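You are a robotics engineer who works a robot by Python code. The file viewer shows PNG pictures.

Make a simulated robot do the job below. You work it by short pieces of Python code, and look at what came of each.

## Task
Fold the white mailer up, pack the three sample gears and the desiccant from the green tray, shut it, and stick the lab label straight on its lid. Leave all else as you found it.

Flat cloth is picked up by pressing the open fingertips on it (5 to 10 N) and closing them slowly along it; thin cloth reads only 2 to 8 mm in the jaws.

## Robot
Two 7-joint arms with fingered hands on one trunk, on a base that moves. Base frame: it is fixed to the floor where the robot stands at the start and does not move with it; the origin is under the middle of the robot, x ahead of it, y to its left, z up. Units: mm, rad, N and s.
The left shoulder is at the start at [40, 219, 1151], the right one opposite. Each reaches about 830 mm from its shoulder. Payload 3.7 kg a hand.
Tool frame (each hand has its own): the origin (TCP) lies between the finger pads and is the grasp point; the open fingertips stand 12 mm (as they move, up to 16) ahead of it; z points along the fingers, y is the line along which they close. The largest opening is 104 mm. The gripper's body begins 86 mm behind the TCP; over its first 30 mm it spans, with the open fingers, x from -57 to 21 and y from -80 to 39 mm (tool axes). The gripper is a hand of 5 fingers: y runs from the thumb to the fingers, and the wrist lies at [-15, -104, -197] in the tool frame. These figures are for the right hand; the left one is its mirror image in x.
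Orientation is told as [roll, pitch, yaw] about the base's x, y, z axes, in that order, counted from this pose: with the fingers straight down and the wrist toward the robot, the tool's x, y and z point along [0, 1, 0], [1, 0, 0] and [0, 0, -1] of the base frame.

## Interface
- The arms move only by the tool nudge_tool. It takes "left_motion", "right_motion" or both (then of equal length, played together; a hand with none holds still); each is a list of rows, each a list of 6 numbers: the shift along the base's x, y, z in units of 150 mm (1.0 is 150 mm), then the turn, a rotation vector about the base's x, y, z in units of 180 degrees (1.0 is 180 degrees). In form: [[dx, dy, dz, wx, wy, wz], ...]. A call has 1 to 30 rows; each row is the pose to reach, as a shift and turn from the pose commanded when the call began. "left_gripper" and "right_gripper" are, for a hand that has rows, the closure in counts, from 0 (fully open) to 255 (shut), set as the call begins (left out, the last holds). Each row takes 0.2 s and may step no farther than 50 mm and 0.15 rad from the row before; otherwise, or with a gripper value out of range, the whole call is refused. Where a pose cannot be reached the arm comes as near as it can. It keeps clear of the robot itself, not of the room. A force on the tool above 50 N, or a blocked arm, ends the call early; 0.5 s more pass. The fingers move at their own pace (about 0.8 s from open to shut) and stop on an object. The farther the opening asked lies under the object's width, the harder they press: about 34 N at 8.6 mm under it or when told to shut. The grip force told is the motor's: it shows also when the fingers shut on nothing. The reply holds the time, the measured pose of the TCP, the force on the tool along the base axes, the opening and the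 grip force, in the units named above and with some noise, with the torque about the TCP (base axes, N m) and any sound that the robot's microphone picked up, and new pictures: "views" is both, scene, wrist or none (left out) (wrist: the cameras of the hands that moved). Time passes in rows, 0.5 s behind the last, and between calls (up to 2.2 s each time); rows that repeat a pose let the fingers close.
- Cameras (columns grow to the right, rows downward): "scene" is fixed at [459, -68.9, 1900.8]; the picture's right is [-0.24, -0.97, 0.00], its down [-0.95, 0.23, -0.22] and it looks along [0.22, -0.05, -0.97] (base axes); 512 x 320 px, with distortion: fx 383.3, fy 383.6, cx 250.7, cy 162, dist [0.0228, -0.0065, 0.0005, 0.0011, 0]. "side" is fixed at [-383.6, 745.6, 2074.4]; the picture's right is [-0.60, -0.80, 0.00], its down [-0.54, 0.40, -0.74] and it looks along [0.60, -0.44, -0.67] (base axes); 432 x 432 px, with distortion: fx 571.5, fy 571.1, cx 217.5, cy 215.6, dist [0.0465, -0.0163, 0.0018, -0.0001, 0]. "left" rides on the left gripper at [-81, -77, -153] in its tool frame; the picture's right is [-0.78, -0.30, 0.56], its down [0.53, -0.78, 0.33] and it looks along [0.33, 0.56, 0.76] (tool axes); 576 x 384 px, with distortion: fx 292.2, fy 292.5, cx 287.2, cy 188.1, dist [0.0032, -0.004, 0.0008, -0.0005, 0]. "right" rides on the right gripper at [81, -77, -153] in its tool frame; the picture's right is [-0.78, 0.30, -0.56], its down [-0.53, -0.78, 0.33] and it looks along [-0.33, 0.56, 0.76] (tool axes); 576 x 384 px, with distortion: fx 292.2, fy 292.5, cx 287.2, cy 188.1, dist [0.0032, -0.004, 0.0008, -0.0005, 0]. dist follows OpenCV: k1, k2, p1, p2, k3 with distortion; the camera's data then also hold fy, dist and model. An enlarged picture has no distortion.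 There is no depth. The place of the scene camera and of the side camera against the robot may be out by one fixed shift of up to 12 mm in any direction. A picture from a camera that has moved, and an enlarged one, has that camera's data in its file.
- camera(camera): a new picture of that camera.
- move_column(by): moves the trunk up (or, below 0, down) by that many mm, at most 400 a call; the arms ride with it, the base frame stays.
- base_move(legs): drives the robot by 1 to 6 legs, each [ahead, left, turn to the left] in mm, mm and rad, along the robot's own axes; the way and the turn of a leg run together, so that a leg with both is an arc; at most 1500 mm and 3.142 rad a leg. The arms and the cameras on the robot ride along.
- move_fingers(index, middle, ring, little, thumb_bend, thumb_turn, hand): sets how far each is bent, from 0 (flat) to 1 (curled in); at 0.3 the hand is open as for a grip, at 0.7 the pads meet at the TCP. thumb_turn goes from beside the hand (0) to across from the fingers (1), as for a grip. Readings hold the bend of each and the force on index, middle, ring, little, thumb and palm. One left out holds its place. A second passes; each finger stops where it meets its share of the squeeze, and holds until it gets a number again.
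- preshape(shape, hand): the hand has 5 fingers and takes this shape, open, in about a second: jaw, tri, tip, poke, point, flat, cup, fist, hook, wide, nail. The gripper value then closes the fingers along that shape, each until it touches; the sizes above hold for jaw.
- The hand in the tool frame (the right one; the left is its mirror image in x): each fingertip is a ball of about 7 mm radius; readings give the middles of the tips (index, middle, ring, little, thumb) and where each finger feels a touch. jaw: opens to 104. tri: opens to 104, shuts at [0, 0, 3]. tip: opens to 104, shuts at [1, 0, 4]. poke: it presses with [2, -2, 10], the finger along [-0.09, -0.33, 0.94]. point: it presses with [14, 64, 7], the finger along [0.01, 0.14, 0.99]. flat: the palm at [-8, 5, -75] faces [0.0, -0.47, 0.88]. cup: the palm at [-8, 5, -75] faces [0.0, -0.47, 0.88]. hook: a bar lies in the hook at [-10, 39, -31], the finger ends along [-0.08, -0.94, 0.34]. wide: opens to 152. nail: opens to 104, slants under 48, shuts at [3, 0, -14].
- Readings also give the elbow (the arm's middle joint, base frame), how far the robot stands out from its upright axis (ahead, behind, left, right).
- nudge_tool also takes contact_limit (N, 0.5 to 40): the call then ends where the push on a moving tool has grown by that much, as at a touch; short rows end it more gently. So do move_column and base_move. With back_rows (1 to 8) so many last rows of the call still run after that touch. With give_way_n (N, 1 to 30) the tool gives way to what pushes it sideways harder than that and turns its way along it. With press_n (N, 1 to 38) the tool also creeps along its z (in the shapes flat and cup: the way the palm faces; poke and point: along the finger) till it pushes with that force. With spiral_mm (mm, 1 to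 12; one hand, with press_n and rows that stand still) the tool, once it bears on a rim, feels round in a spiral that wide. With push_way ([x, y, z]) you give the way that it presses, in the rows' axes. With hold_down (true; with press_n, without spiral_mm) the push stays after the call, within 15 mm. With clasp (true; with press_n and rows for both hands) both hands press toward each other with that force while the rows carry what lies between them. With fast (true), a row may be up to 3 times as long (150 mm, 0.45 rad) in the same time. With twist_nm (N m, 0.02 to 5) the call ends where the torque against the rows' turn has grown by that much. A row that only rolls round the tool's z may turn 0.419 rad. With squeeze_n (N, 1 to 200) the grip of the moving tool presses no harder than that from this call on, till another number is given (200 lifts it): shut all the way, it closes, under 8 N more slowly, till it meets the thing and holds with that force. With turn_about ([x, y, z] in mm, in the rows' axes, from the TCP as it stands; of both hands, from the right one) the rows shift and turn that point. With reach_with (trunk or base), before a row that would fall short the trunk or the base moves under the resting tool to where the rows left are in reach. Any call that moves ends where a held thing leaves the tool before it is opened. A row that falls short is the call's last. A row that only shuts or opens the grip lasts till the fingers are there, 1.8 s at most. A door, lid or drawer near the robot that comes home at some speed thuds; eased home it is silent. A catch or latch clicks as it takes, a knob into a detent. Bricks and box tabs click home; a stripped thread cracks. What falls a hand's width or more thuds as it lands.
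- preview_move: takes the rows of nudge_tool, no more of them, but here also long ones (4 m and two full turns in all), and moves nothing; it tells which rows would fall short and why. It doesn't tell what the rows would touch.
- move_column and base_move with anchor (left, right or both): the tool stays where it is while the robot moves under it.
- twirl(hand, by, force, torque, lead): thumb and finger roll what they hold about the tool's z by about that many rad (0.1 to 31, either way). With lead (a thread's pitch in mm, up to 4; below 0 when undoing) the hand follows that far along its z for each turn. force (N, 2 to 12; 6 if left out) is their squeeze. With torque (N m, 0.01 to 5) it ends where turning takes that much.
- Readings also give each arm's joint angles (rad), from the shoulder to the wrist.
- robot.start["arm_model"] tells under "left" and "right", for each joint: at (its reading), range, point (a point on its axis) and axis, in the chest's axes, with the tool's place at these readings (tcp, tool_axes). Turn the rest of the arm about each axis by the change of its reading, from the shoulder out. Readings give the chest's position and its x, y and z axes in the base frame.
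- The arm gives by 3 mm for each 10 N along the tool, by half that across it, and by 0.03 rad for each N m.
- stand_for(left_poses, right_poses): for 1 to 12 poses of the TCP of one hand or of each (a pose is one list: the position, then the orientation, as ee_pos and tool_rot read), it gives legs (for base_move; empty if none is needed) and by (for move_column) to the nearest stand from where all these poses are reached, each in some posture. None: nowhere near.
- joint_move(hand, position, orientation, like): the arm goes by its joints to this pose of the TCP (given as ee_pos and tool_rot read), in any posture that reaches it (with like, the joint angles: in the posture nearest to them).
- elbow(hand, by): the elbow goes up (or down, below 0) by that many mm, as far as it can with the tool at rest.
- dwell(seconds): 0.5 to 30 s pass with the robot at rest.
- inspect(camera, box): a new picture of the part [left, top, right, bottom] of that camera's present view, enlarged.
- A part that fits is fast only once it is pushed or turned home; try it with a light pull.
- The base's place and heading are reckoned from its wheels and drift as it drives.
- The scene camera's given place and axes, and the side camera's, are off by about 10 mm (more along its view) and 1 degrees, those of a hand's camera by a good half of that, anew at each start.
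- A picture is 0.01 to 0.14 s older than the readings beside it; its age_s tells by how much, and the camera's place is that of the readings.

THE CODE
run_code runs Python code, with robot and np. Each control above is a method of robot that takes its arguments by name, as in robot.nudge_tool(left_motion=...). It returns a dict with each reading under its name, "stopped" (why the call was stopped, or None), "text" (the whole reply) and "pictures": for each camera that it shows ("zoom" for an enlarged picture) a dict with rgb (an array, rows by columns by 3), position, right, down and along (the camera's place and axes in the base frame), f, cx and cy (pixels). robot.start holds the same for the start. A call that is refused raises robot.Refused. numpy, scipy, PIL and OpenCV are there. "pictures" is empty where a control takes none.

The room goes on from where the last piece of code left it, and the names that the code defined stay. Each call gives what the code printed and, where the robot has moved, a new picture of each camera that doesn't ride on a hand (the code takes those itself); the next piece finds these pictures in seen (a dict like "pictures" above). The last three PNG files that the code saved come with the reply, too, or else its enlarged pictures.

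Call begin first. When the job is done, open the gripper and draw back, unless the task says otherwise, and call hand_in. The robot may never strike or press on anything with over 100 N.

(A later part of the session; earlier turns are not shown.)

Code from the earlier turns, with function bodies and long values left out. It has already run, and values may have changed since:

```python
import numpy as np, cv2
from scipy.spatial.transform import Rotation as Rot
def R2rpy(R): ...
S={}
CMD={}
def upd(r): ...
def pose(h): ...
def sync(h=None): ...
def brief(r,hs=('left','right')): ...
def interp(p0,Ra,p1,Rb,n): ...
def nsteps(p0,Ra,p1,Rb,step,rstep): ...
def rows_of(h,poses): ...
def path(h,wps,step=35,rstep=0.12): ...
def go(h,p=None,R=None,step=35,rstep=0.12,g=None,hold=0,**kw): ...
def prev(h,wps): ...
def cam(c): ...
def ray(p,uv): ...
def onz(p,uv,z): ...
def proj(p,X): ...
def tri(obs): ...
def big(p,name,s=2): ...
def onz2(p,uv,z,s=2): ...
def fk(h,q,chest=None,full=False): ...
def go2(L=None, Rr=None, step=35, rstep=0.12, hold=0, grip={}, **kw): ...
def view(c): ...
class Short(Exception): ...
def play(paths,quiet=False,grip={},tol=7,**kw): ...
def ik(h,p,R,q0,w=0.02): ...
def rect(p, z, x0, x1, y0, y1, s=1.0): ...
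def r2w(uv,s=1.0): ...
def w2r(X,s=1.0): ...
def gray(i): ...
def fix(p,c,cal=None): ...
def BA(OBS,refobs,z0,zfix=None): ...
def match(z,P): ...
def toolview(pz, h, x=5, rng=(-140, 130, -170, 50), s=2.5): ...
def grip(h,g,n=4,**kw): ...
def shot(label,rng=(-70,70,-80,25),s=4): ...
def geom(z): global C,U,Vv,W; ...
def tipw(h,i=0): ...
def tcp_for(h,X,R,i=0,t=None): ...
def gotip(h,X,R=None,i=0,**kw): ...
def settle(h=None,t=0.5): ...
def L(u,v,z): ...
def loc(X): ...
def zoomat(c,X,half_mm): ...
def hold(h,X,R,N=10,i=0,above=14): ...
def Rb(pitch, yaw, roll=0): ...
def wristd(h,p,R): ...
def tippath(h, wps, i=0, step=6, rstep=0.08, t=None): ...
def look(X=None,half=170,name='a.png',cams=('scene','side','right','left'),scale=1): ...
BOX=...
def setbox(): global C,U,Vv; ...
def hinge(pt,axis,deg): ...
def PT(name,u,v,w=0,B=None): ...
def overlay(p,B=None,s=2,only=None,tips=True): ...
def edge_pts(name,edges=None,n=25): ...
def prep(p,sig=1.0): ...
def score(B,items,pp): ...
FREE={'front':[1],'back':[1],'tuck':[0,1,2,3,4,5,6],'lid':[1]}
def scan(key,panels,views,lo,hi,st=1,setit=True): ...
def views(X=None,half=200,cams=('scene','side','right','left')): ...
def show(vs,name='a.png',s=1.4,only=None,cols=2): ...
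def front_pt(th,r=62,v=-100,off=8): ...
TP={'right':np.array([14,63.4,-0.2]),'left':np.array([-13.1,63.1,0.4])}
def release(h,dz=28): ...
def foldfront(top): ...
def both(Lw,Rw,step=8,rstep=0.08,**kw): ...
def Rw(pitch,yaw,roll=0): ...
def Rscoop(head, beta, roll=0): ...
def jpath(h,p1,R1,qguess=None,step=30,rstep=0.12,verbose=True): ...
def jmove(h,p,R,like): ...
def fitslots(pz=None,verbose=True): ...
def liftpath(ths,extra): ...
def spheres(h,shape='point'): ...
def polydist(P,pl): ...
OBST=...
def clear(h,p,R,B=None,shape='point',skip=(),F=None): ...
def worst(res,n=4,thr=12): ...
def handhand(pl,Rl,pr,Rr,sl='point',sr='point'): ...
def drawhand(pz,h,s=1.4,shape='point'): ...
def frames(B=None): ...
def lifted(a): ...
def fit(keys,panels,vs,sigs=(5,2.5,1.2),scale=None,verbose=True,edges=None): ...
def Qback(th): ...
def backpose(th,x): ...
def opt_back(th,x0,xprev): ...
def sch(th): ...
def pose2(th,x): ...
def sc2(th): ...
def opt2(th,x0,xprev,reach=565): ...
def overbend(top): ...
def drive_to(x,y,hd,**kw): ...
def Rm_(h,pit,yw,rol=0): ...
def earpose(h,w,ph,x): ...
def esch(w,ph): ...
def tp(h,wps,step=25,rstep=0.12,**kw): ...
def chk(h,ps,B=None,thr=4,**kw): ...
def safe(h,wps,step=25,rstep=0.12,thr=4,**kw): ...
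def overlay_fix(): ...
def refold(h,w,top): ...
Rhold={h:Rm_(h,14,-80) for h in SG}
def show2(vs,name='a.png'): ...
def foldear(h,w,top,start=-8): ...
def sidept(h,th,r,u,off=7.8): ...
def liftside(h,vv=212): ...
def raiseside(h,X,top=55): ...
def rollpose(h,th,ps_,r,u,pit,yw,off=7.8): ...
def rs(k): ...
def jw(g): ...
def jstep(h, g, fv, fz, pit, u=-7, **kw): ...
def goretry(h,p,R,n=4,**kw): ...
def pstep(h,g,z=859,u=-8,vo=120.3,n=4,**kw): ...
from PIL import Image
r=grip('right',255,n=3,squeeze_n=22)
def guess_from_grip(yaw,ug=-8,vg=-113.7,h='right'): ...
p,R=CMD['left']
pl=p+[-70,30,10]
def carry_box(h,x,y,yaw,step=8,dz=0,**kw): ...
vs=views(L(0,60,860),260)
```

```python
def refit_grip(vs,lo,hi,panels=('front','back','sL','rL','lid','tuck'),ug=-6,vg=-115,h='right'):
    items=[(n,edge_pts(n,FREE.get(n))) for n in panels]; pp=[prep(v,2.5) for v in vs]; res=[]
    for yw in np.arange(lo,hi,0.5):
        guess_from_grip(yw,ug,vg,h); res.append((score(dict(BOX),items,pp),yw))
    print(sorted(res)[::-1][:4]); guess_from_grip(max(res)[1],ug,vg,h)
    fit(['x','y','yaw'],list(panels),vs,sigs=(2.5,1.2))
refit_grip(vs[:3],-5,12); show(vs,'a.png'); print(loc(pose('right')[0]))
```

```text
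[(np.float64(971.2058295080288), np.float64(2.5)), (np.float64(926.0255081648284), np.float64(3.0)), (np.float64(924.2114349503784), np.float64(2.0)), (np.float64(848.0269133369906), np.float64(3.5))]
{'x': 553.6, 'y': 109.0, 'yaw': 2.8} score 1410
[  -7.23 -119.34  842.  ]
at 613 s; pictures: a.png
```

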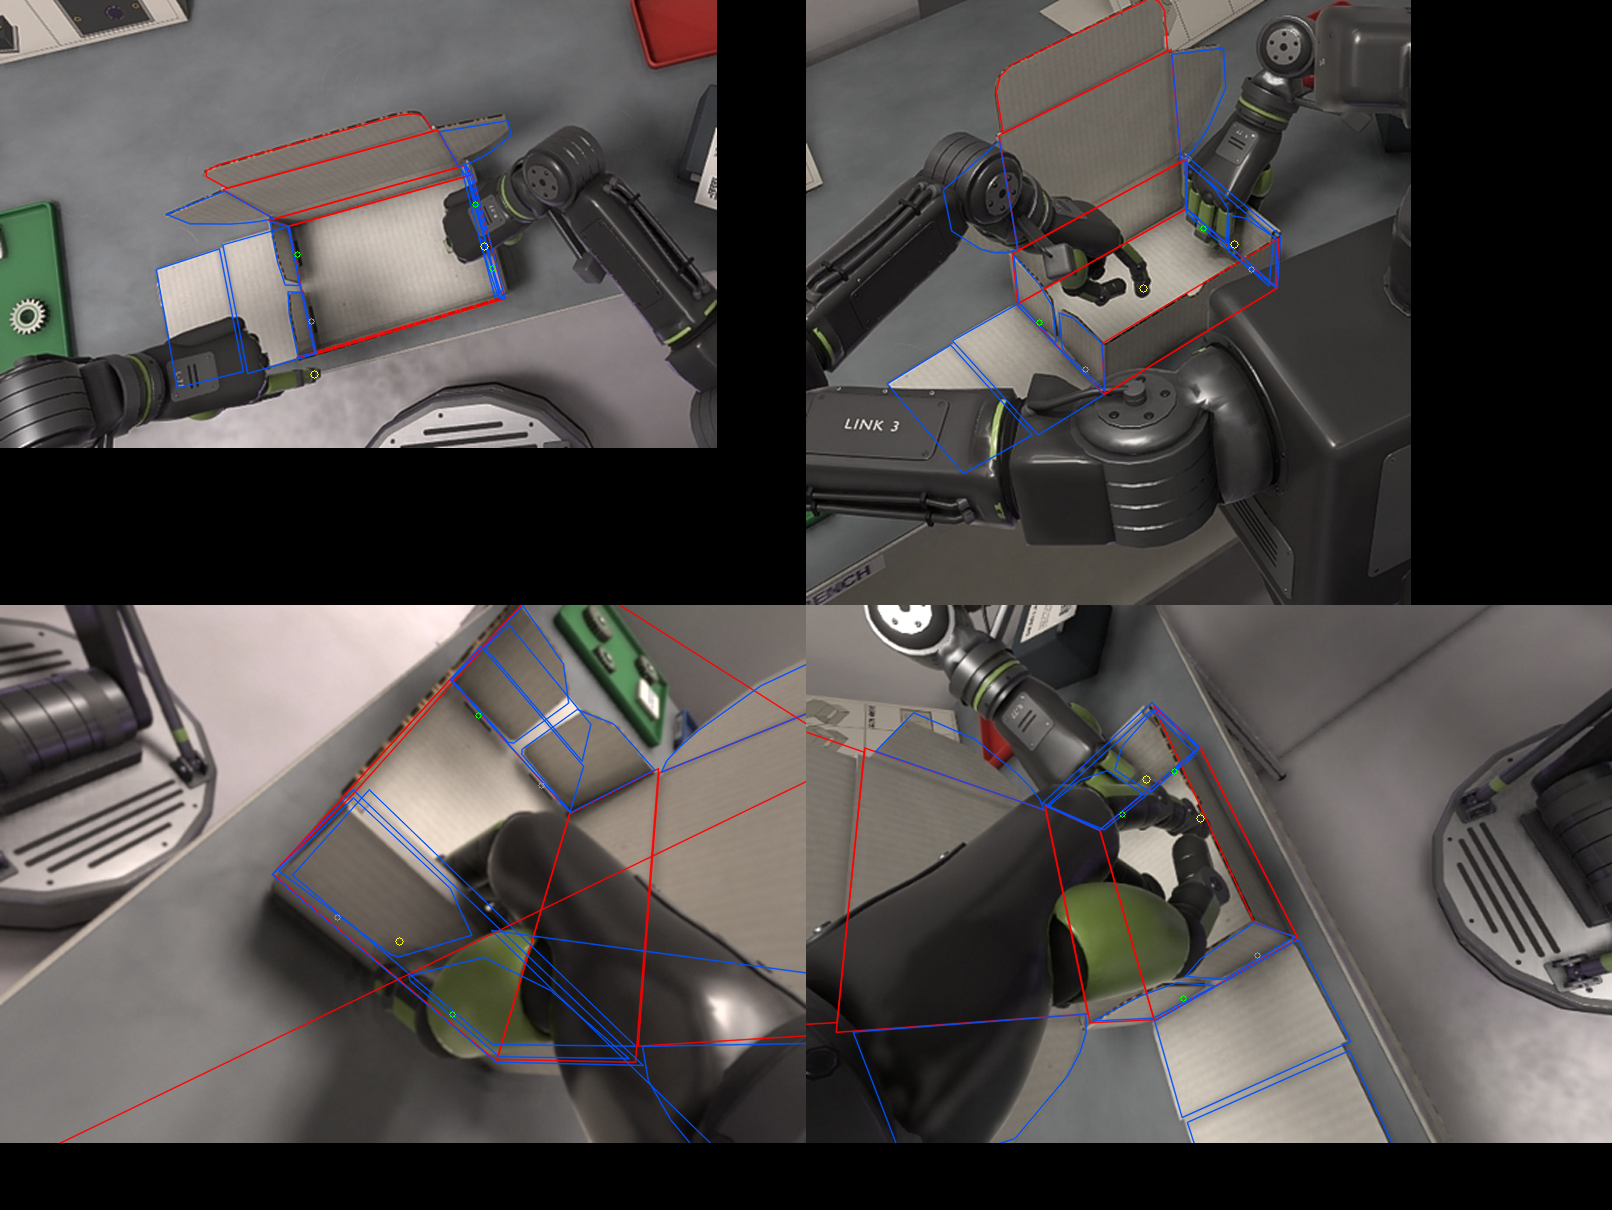

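```python
carry_box('right',540,108,8.3)
vs=views(L(0,60,860),260)
refit_grip(vs[:3],0,14); show(vs,'a.png'); print(loc(pose('right')[0]), L(-74,212,821))
```

```text
[517, 518, 520, 522]
t=614.5 stopped=None
 right p=[551.7, -11.5, 841.0] rpy=[-0.005, -0.002, 1.887] F=[0.0, -1.2, 0.5] w=9.5 g=22.5 ff=[12.3, 3.4, 0.5, 0.1, 16.3, 0.0]
  | right_touch: [[6.1, 6.8, 3.5], [-10.1, 3.3, 2.6], [-26.7, -0.3, -1.3], -, [-0.9, -3.9, 1.4]]
  | right joints allow a turn about the tool's z of: [2.793, -1.745]
[(np.float64(995.5968559198499), np.float64(4.0)), (np.float64(957.6689123056179), np.float64(4.5)), (np.float64(943.7703701850667), np.float64(3.5)), (np.float64(901.4523646325752), np.float64(5.0))]
{'x': 550.7, 'y': 110.3, 'yaw': 4.6} score 1444
[  -8.81 -121.53  841.  ] [459.91 315.71 821.  ]
at 615 s; pictures: scene, side, a.png
```

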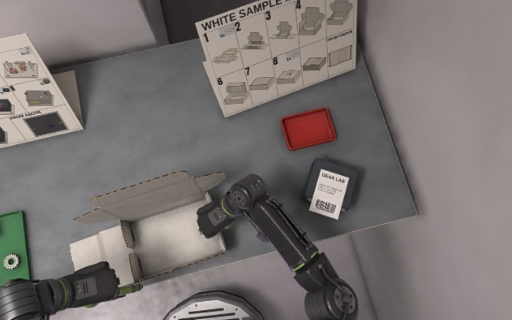

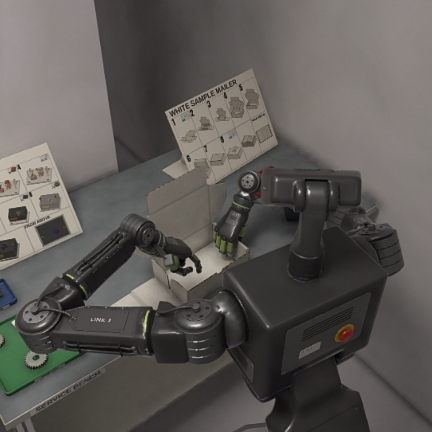

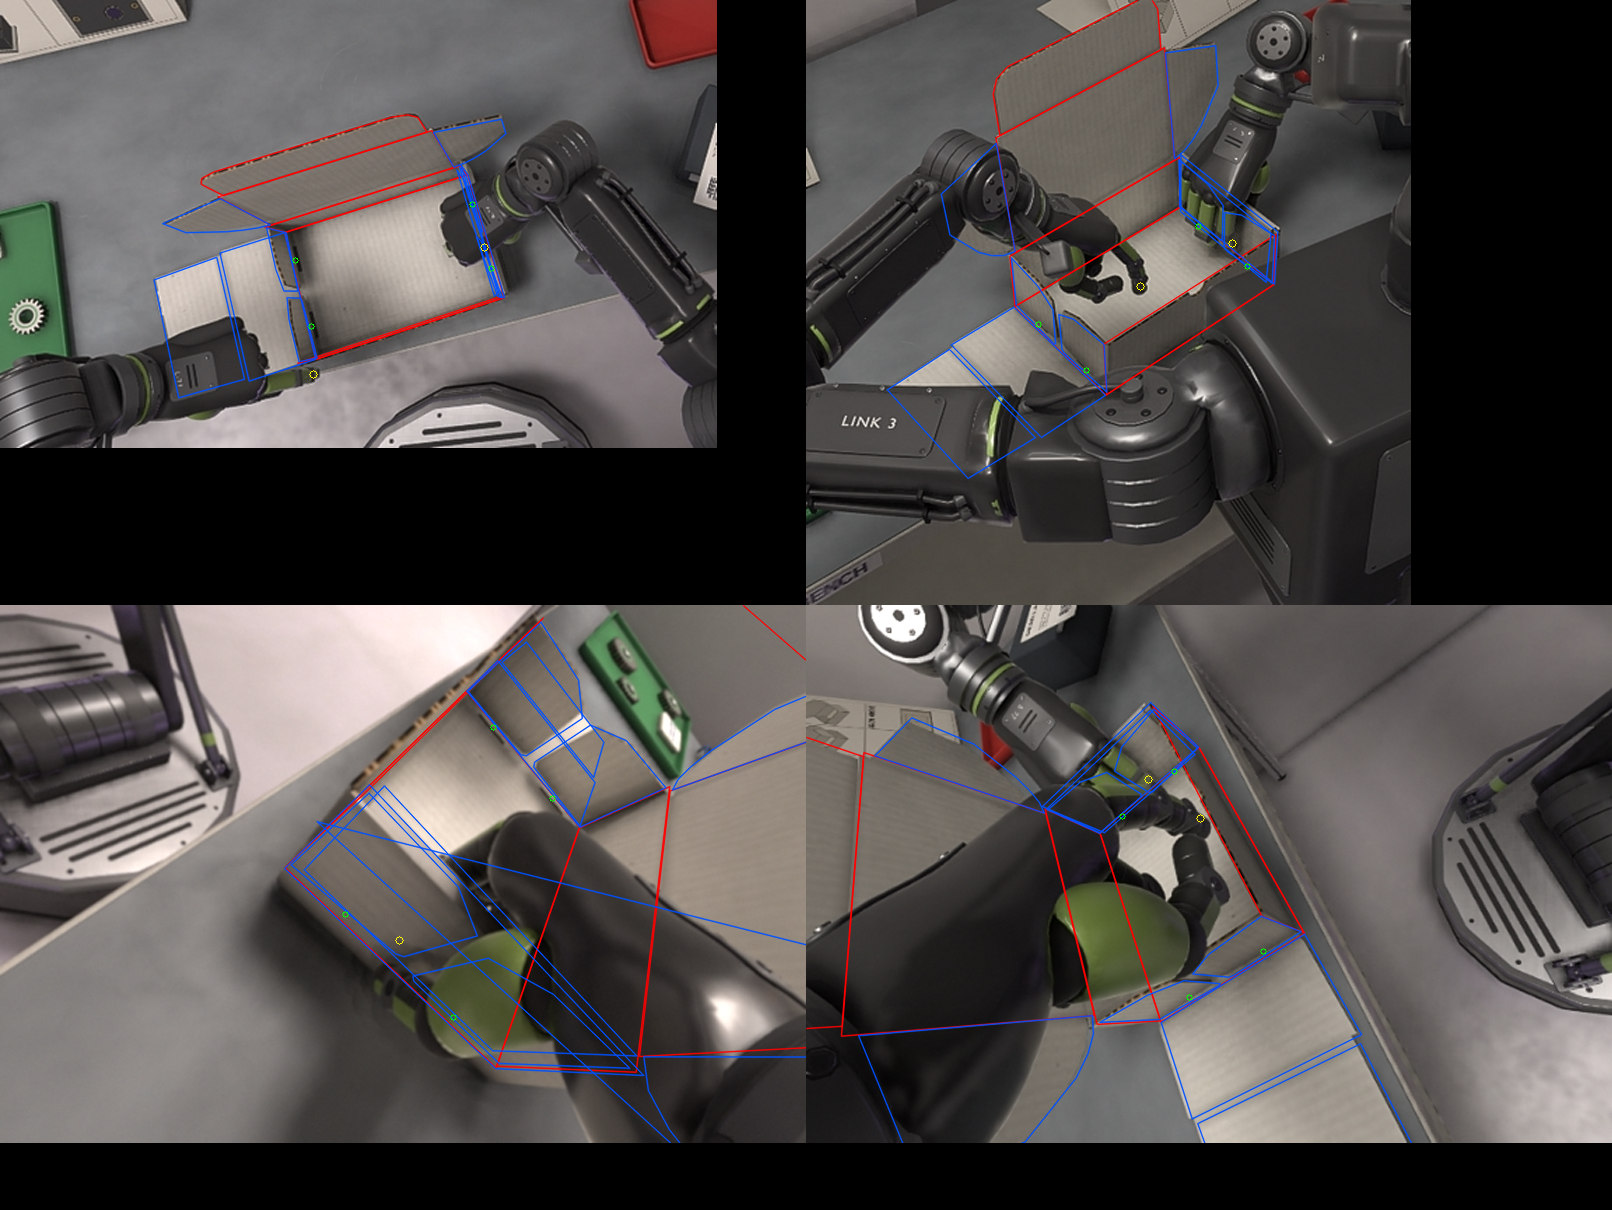

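```python
Rl=Rm_('left',14,-80)
safe('left',[(L(-50,55,950),Rl),(L(-50,55,880),None)]); settle('left')
r=tp('left',[(L(-68,55,880),None)],step=3); print(loc(tipw('left')),S['left_finger forces'],S['left_ft_force'])
r=tp('left',[(L(-81,55,880),None)],step=2); print(loc(tipw('left')),S['left_finger forces'],S['left_ft_force'])
vs=views(L(0,60,860),260)
refit_grip(vs[:3],0,14,vg=-119); show(vs,'a.png'); print(loc(pose('right')[0]), L(-74,212,821))
```

```text
path check left clear
[-67.79  53.52 880.8 ] [0.0, 0.0, 0.0, 0.0, 0.0, 0.0] [-0.2, 0.3, 0.7]
[-79.71  54.97 881.83] [0.0, 0.1, 0.1, 0.0, 0.1, 0.1] [0.1, 0.2, 0.1]
[(np.float64(1148.4624963029908), np.float64(8.5)), (np.float64(1121.7036684334698), np.float64(9.0)), (np.float64(1113.6814901624678), np.float64(8.0)), (np.float64(1049.6463413090678), np.float64(7.5))]
{'x': 540.8, 'y': 106.8, 'yaw': 9.0} score 1405
[  -8.41 -118.85  841.  ] [434.41 304.52 821.  ]
at 620 s; pictures: scene, side, a.png
```

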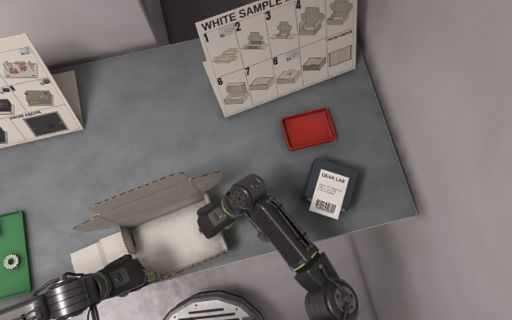

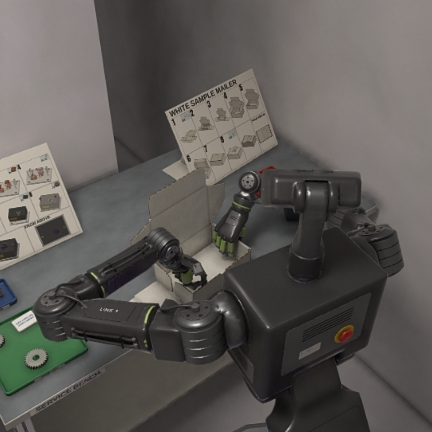

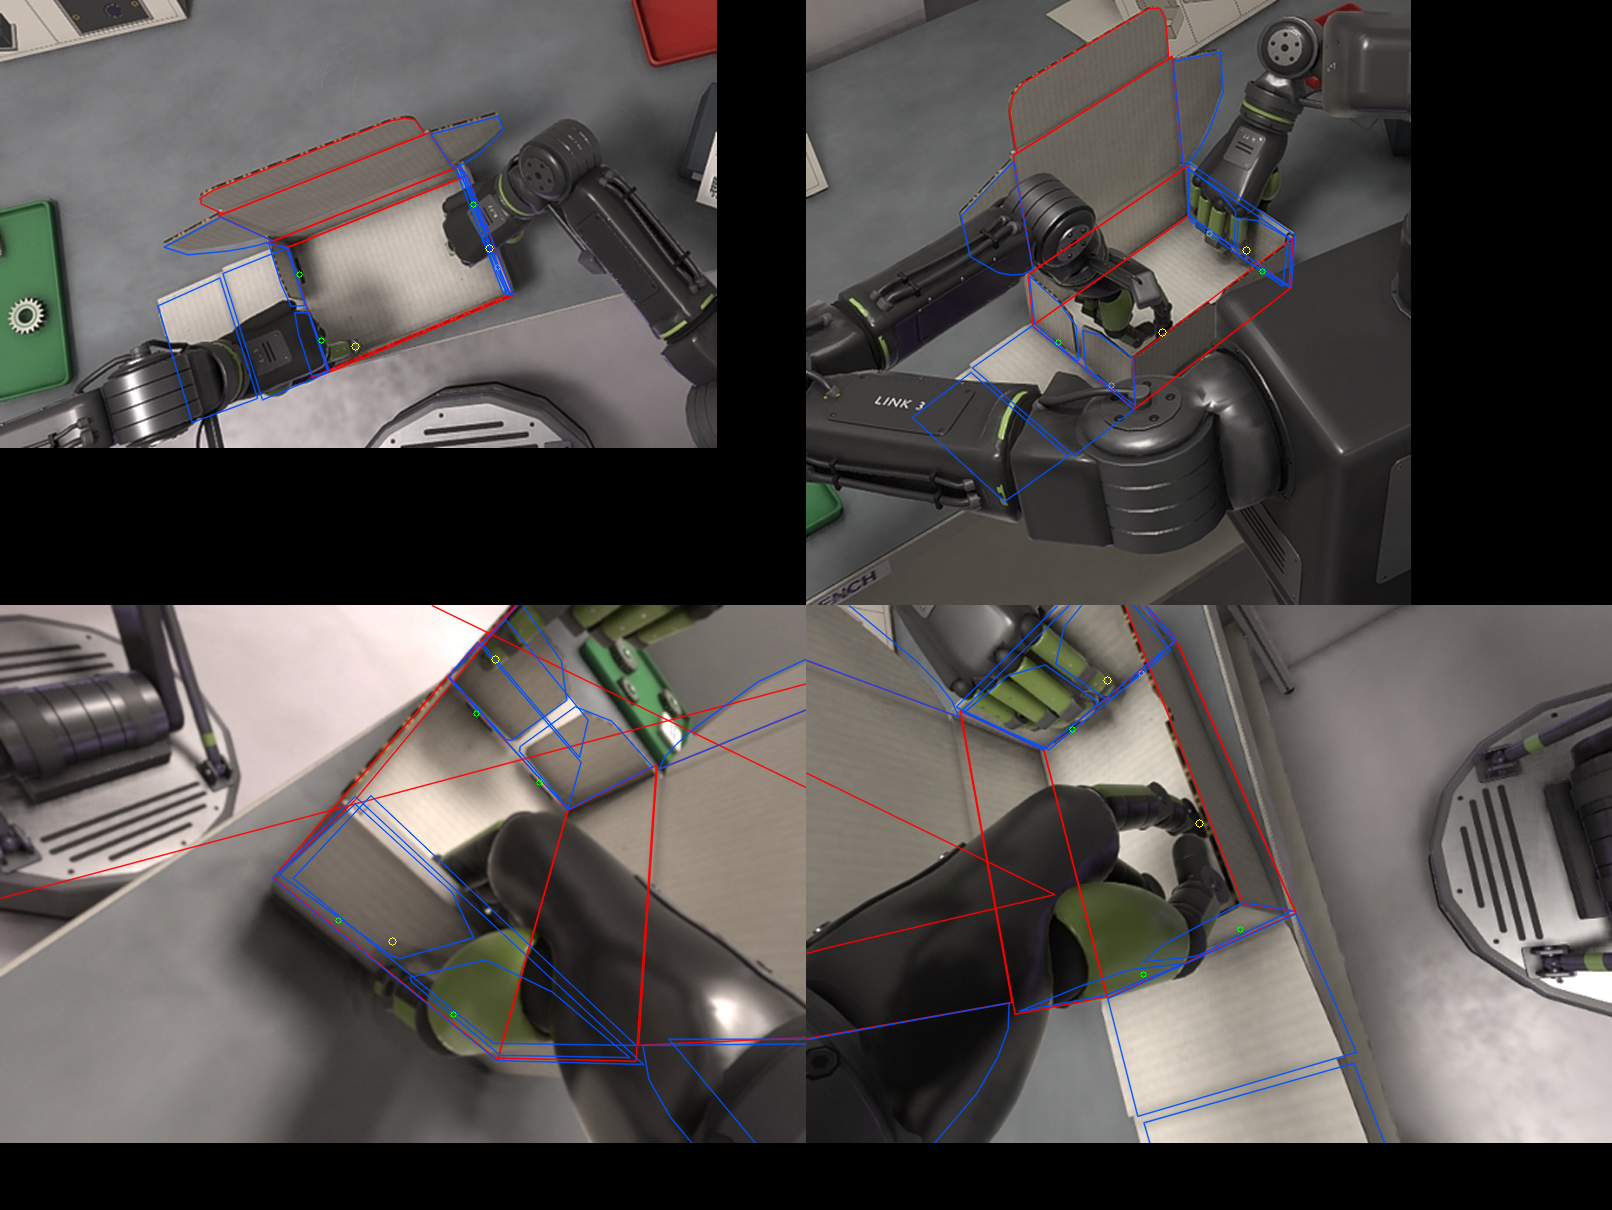

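```python
r=grip('right',165,n=5); brief(r,['right'])
p,R=CMD['right']
go('right',L(-25,-118,935),Rm_('right',0,-85),step=12,quiet=True)
safe('left',[(L(-55,55,882),None),(L(-60,70,960),None),(L(-70,150,960),None)])
r=upd(robot.preshape(shape='point',hand='right'))
settle('right')
vs=views(L(0,0,860),200)
fit(['x','y','yaw'],['front','back','sL','rL','lid','tuck'],vs[:3],sigs=(2.5,1.2)); show(vs,'a.png'); print( L(-74,212,821))
```

```text
t=622.0 stopped=None
 right p=[551.1, -10.9, 842.0] rpy=[-0.006, -0.001, 1.888] F=[-0.6, 0.3, -0.2] w=38.0 g=0.0 ff=[0.1, 0.0, 0.0, 0.0, 0.0, 0.1]
  | left_mean force: [-0.07, 0.01, 0.03]
  | right_mean force: [-0.01, -0.22, -0.13]
  | right joints allow a turn about the tool's z of: [2.793, -1.745]
  | heard: click, click
 path check left clear
{'x': 540.7, 'y': 108.3, 'yaw': 8.0} score 1674
[438.06 308.03 821.  ]
at 629 s; pictures: scene, side, a.png
```

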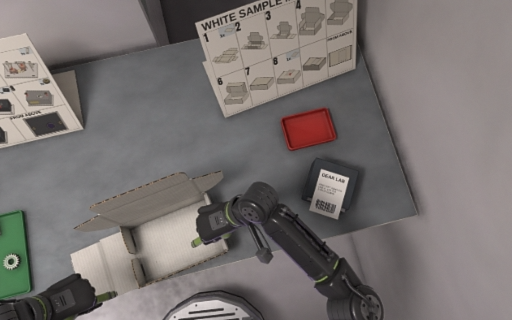

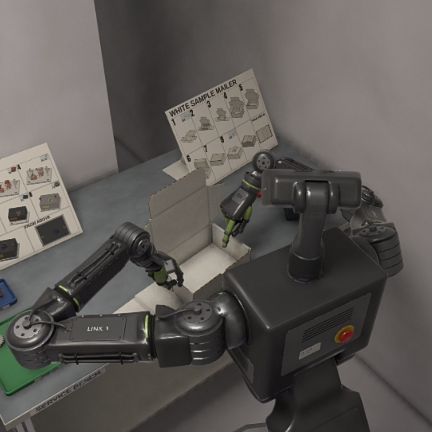

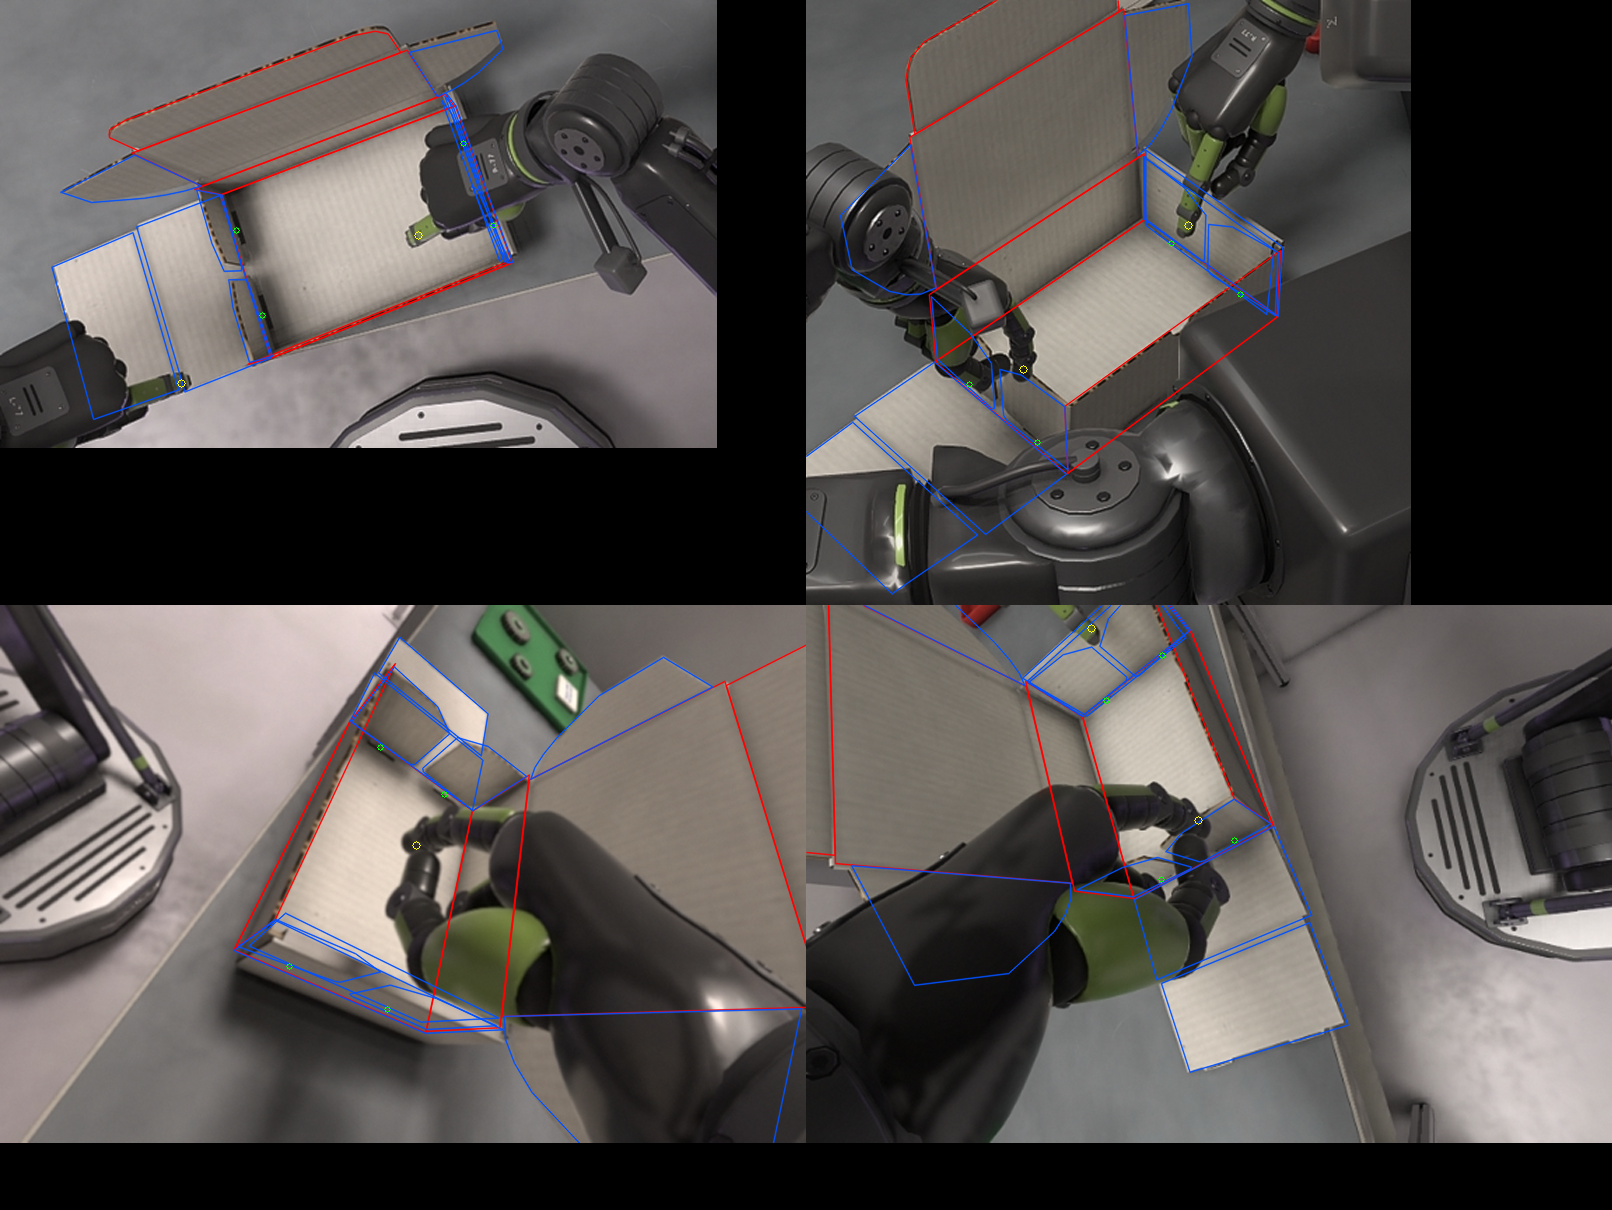

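```python
def tile(ps,name='a.png',cols=2,w=850,h=600,ov=None):
    W=Image.new('RGB',(w*cols,h*((len(ps)+cols-1)//cols)))
    for i,x in enumerate(ps):
        im=Image.fromarray(x['rgb']); s=min(w/im.size[0],h/im.size[1]); W.paste(im.resize((int(im.size[0]*s),int(im.size[1]*s)),Image.LANCZOS),((i%cols)*w,(i//cols)*h))
    W.save(name)
a=zoomat('side',L(0,-110,845),75); b=robot.inspect(camera='left',box=[140,0,300,106])['pictures']['zoom']; c=zoomat('scene',L(0,-110,860),90); d=robot.inspect(camera='right',box=[150,190,380,343])['pictures']['zoom']
tile([a,b,c,d])
```

```text
at 629 s; pictures: a.png
```

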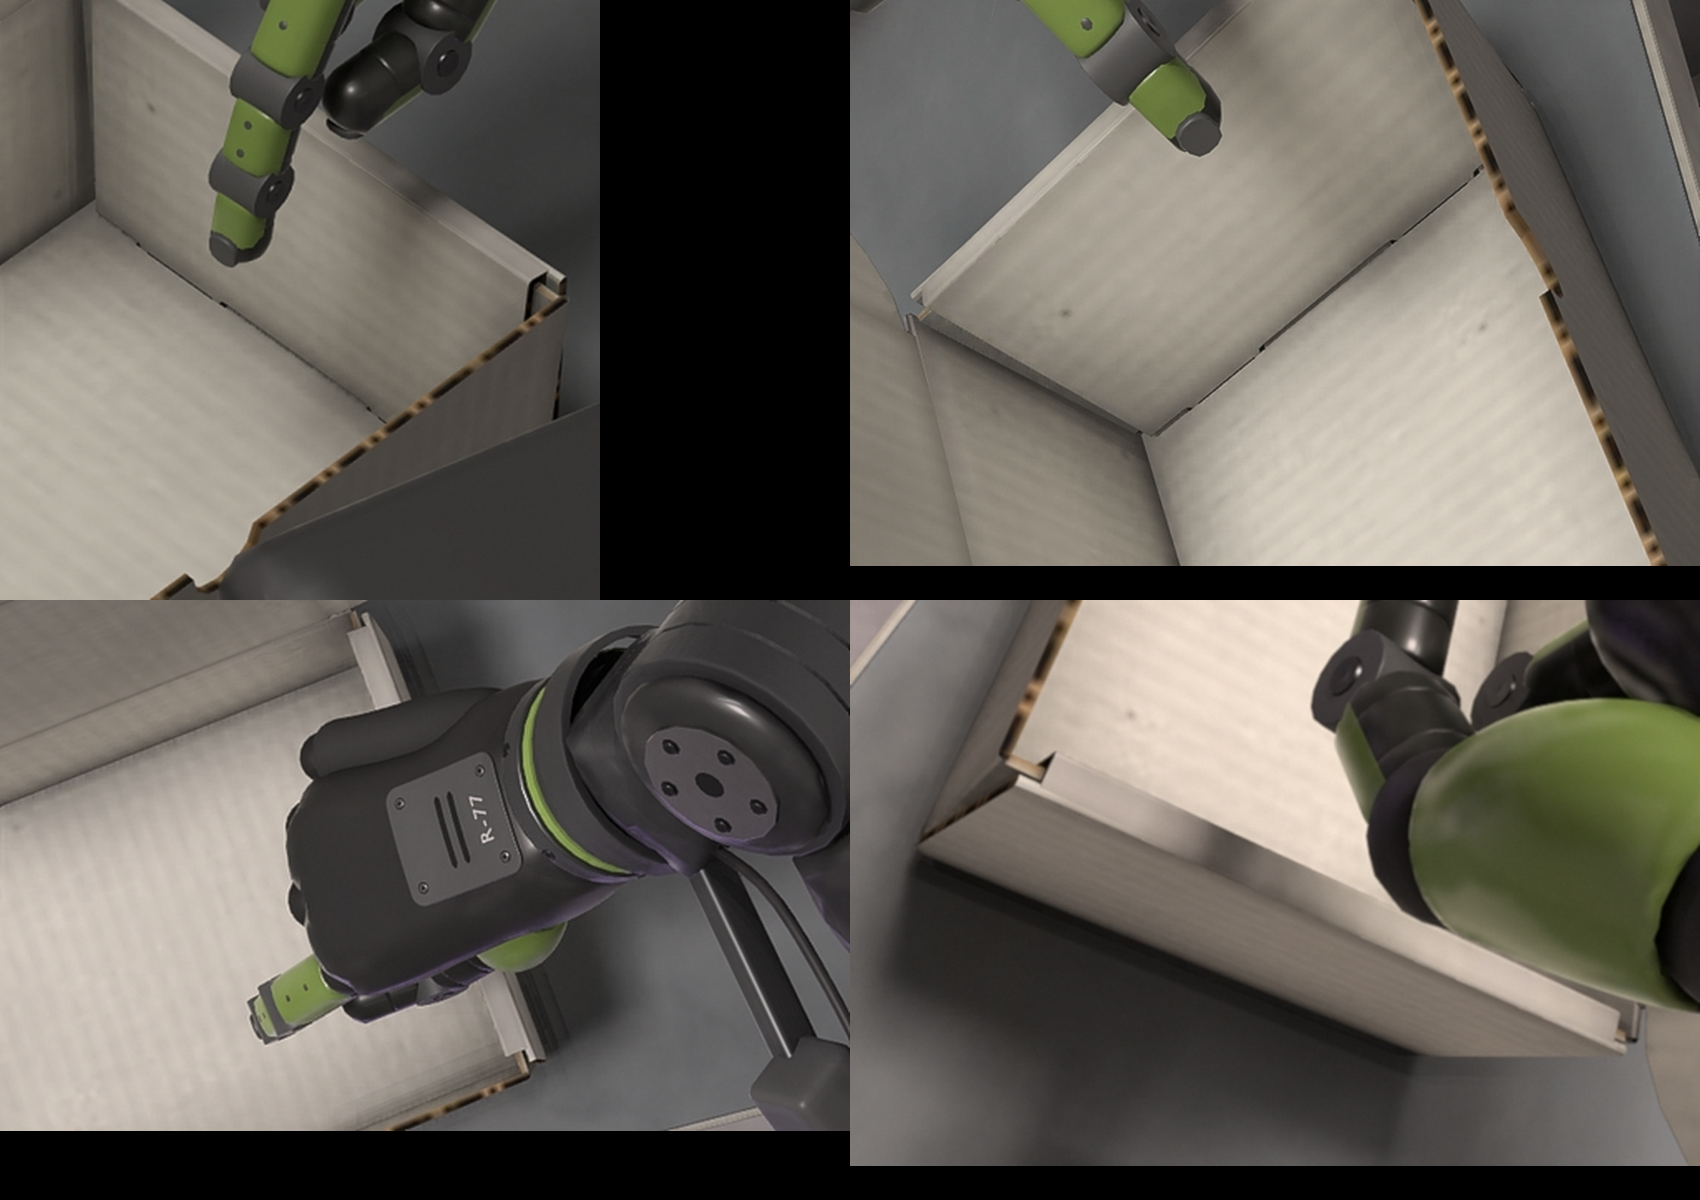

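```python
B0=L(-457.6,6.2,0); print(B0)
drive_to(B0[0],B0[1],BOX['yaw']-0.4,anchor='both')
sync('left'); sync('right')
print(S['left_elbow'],S['right_elbow'],S['left_joint angles'],S['right_joint angles'])
safe('right',[(L(-17,-17,930),Rhold['right']),(L(-17,-17,860),None)])
vs=views(L(0,40,860),220)
fit(['x','y','yaw'],['front','back','sL','rL','lid','tuck'],vs[:2],sigs=(2.5,1.2)); show(vs,'a.png')
```

```text
[86.63 51.13  0.  ]
None [88.1, 52.0, 0.123] [88.6, 53.9, 1185.0]
[233.8, 562.9, 1168.1] [379.8, -340.8, 1058.3] [1.452, 1.063, -1.401, 2.026, 1.737, -1.299, -0.503] [0.942, 0.777, -0.897, 1.831, 1.573, -1.337, -0.649]
 path check right clear
{'x': 542.6, 'y': 108.0, 'yaw': 8.2} score 1160
at 638 s; pictures: scene, side, a.png
```

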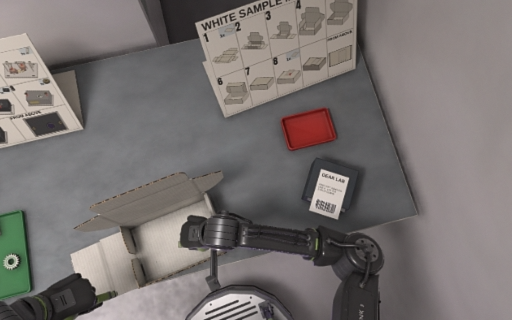

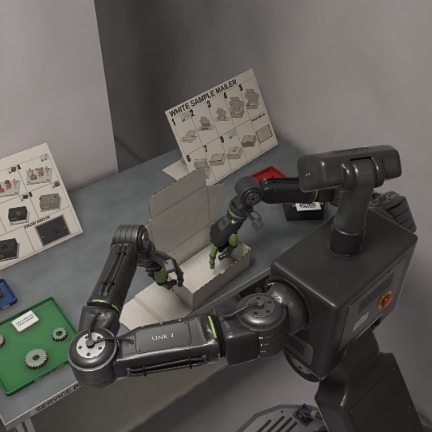

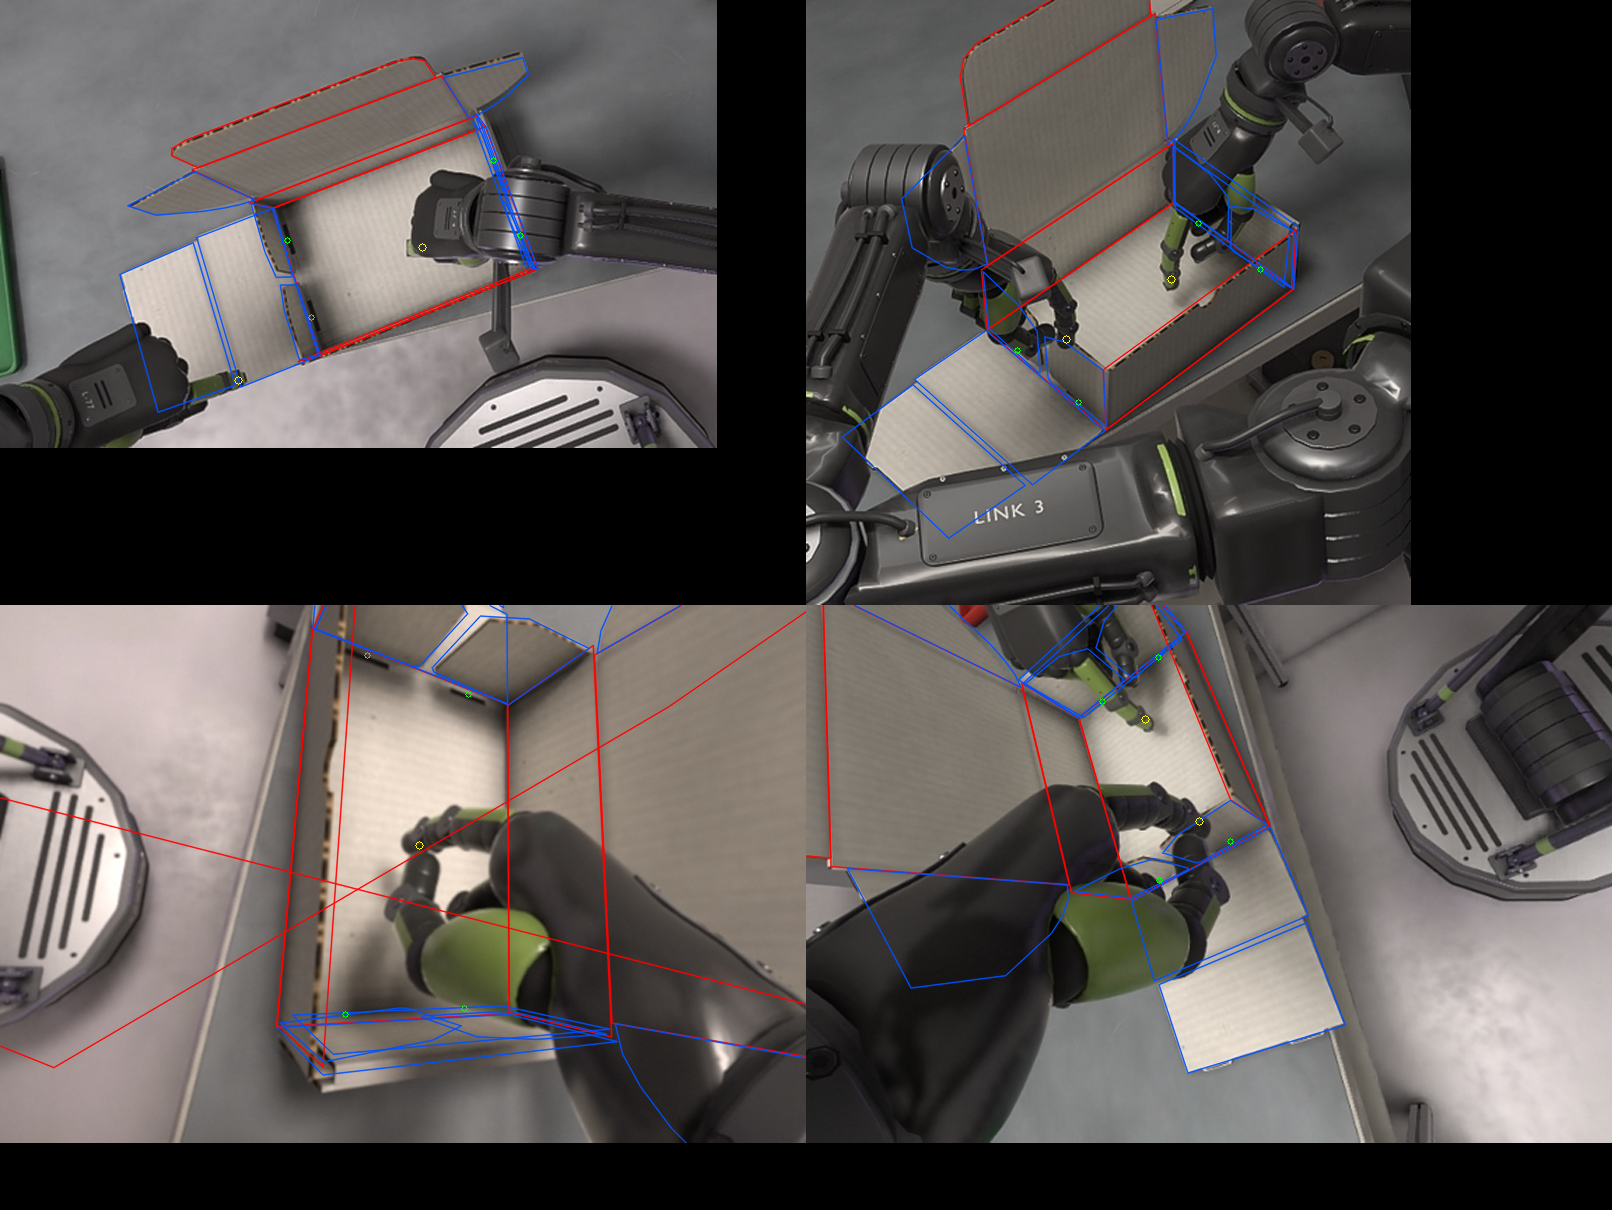

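```python
BOX.update(x=541.6,y=108.1,yaw=8.1); setbox()
hold('right',L(-17,-17,0),Rhold['right'],N=15)
h='left'; vv=212; R1=Rm_(h,-38,-22)
wps=[(L(-20,190,900),None),(L(-90,vv+2,900),Rm_(h,-15,-55)),(L(-108,vv,850),Rm_(h,-32,-35)),(L(-103,vv,809),R1)]
ps=tippath(h,wps,step=50,rstep=0.15,t=TP[h]); print(len(ps),[round(wristd(h,*x)) for x in ps])
print(robot.preview_move(left_motion=rows_of(h,ps))['text'])
```

```text
t=642.2 stopped=None
 right p=[523.3, 28.7, 842.8] rpy=[0.002, 0.214, 1.264] F=[-1.7, -3.0, 14.1] w=95.9 g=0.1 ff=[13.7, 0.0, 0.0, 0.0, 0.0, 0.1]
  | left_mean force: [0.03, -0.11, -0.07]
  | right_mean force: [-0.92, -2.12, 10.52]
  | right_still pressing with: 15
  | right_touch: [[11.6, 67.0, 5.1], -, -, -, -]
  | right joints allow a turn about the tool's z of: [1.396, -2.793]
 hold at [-15.   -15.81 829.58]
13 [389, 422, 396, 372, 350, 332, 317, 310, 308, 311, 319, 333, 351]
every row is in reach
left fingertips at the last pose, as now bent (base frame): [[409.0, 302.0, 809.0], [328.0, 347.0, 812.0], [327.0, 363.0, 814.0], [326.0, 375.0, 818.0], [368.0, 308.0, 810.0]]
at 642 s; pictures: scene, side
```

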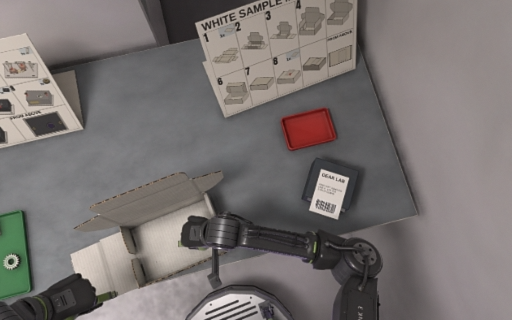

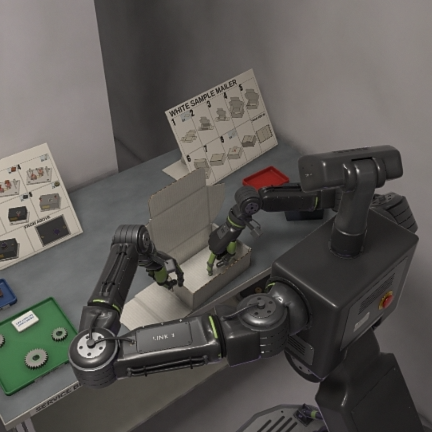

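```python
X=liftside('left'); print(S['left_elbow'], tipw('left'))
vs=views(L(-40,180,840),130); show2(vs)
```

```text
path check left clear
edge touch [-76.54 211.28 809.85] [[-9.1, 67.7, 5.7], None, None, None, None] stopped in row 16 (left hand): the force on the tool changed by as much as was asked; the commanded pose now lies on the row's line, as far along as the tool got
[-83.3, 346.7, 933.0] [436.05 306.49 809.85]
at 652 s; pictures: scene, side, a.png
```

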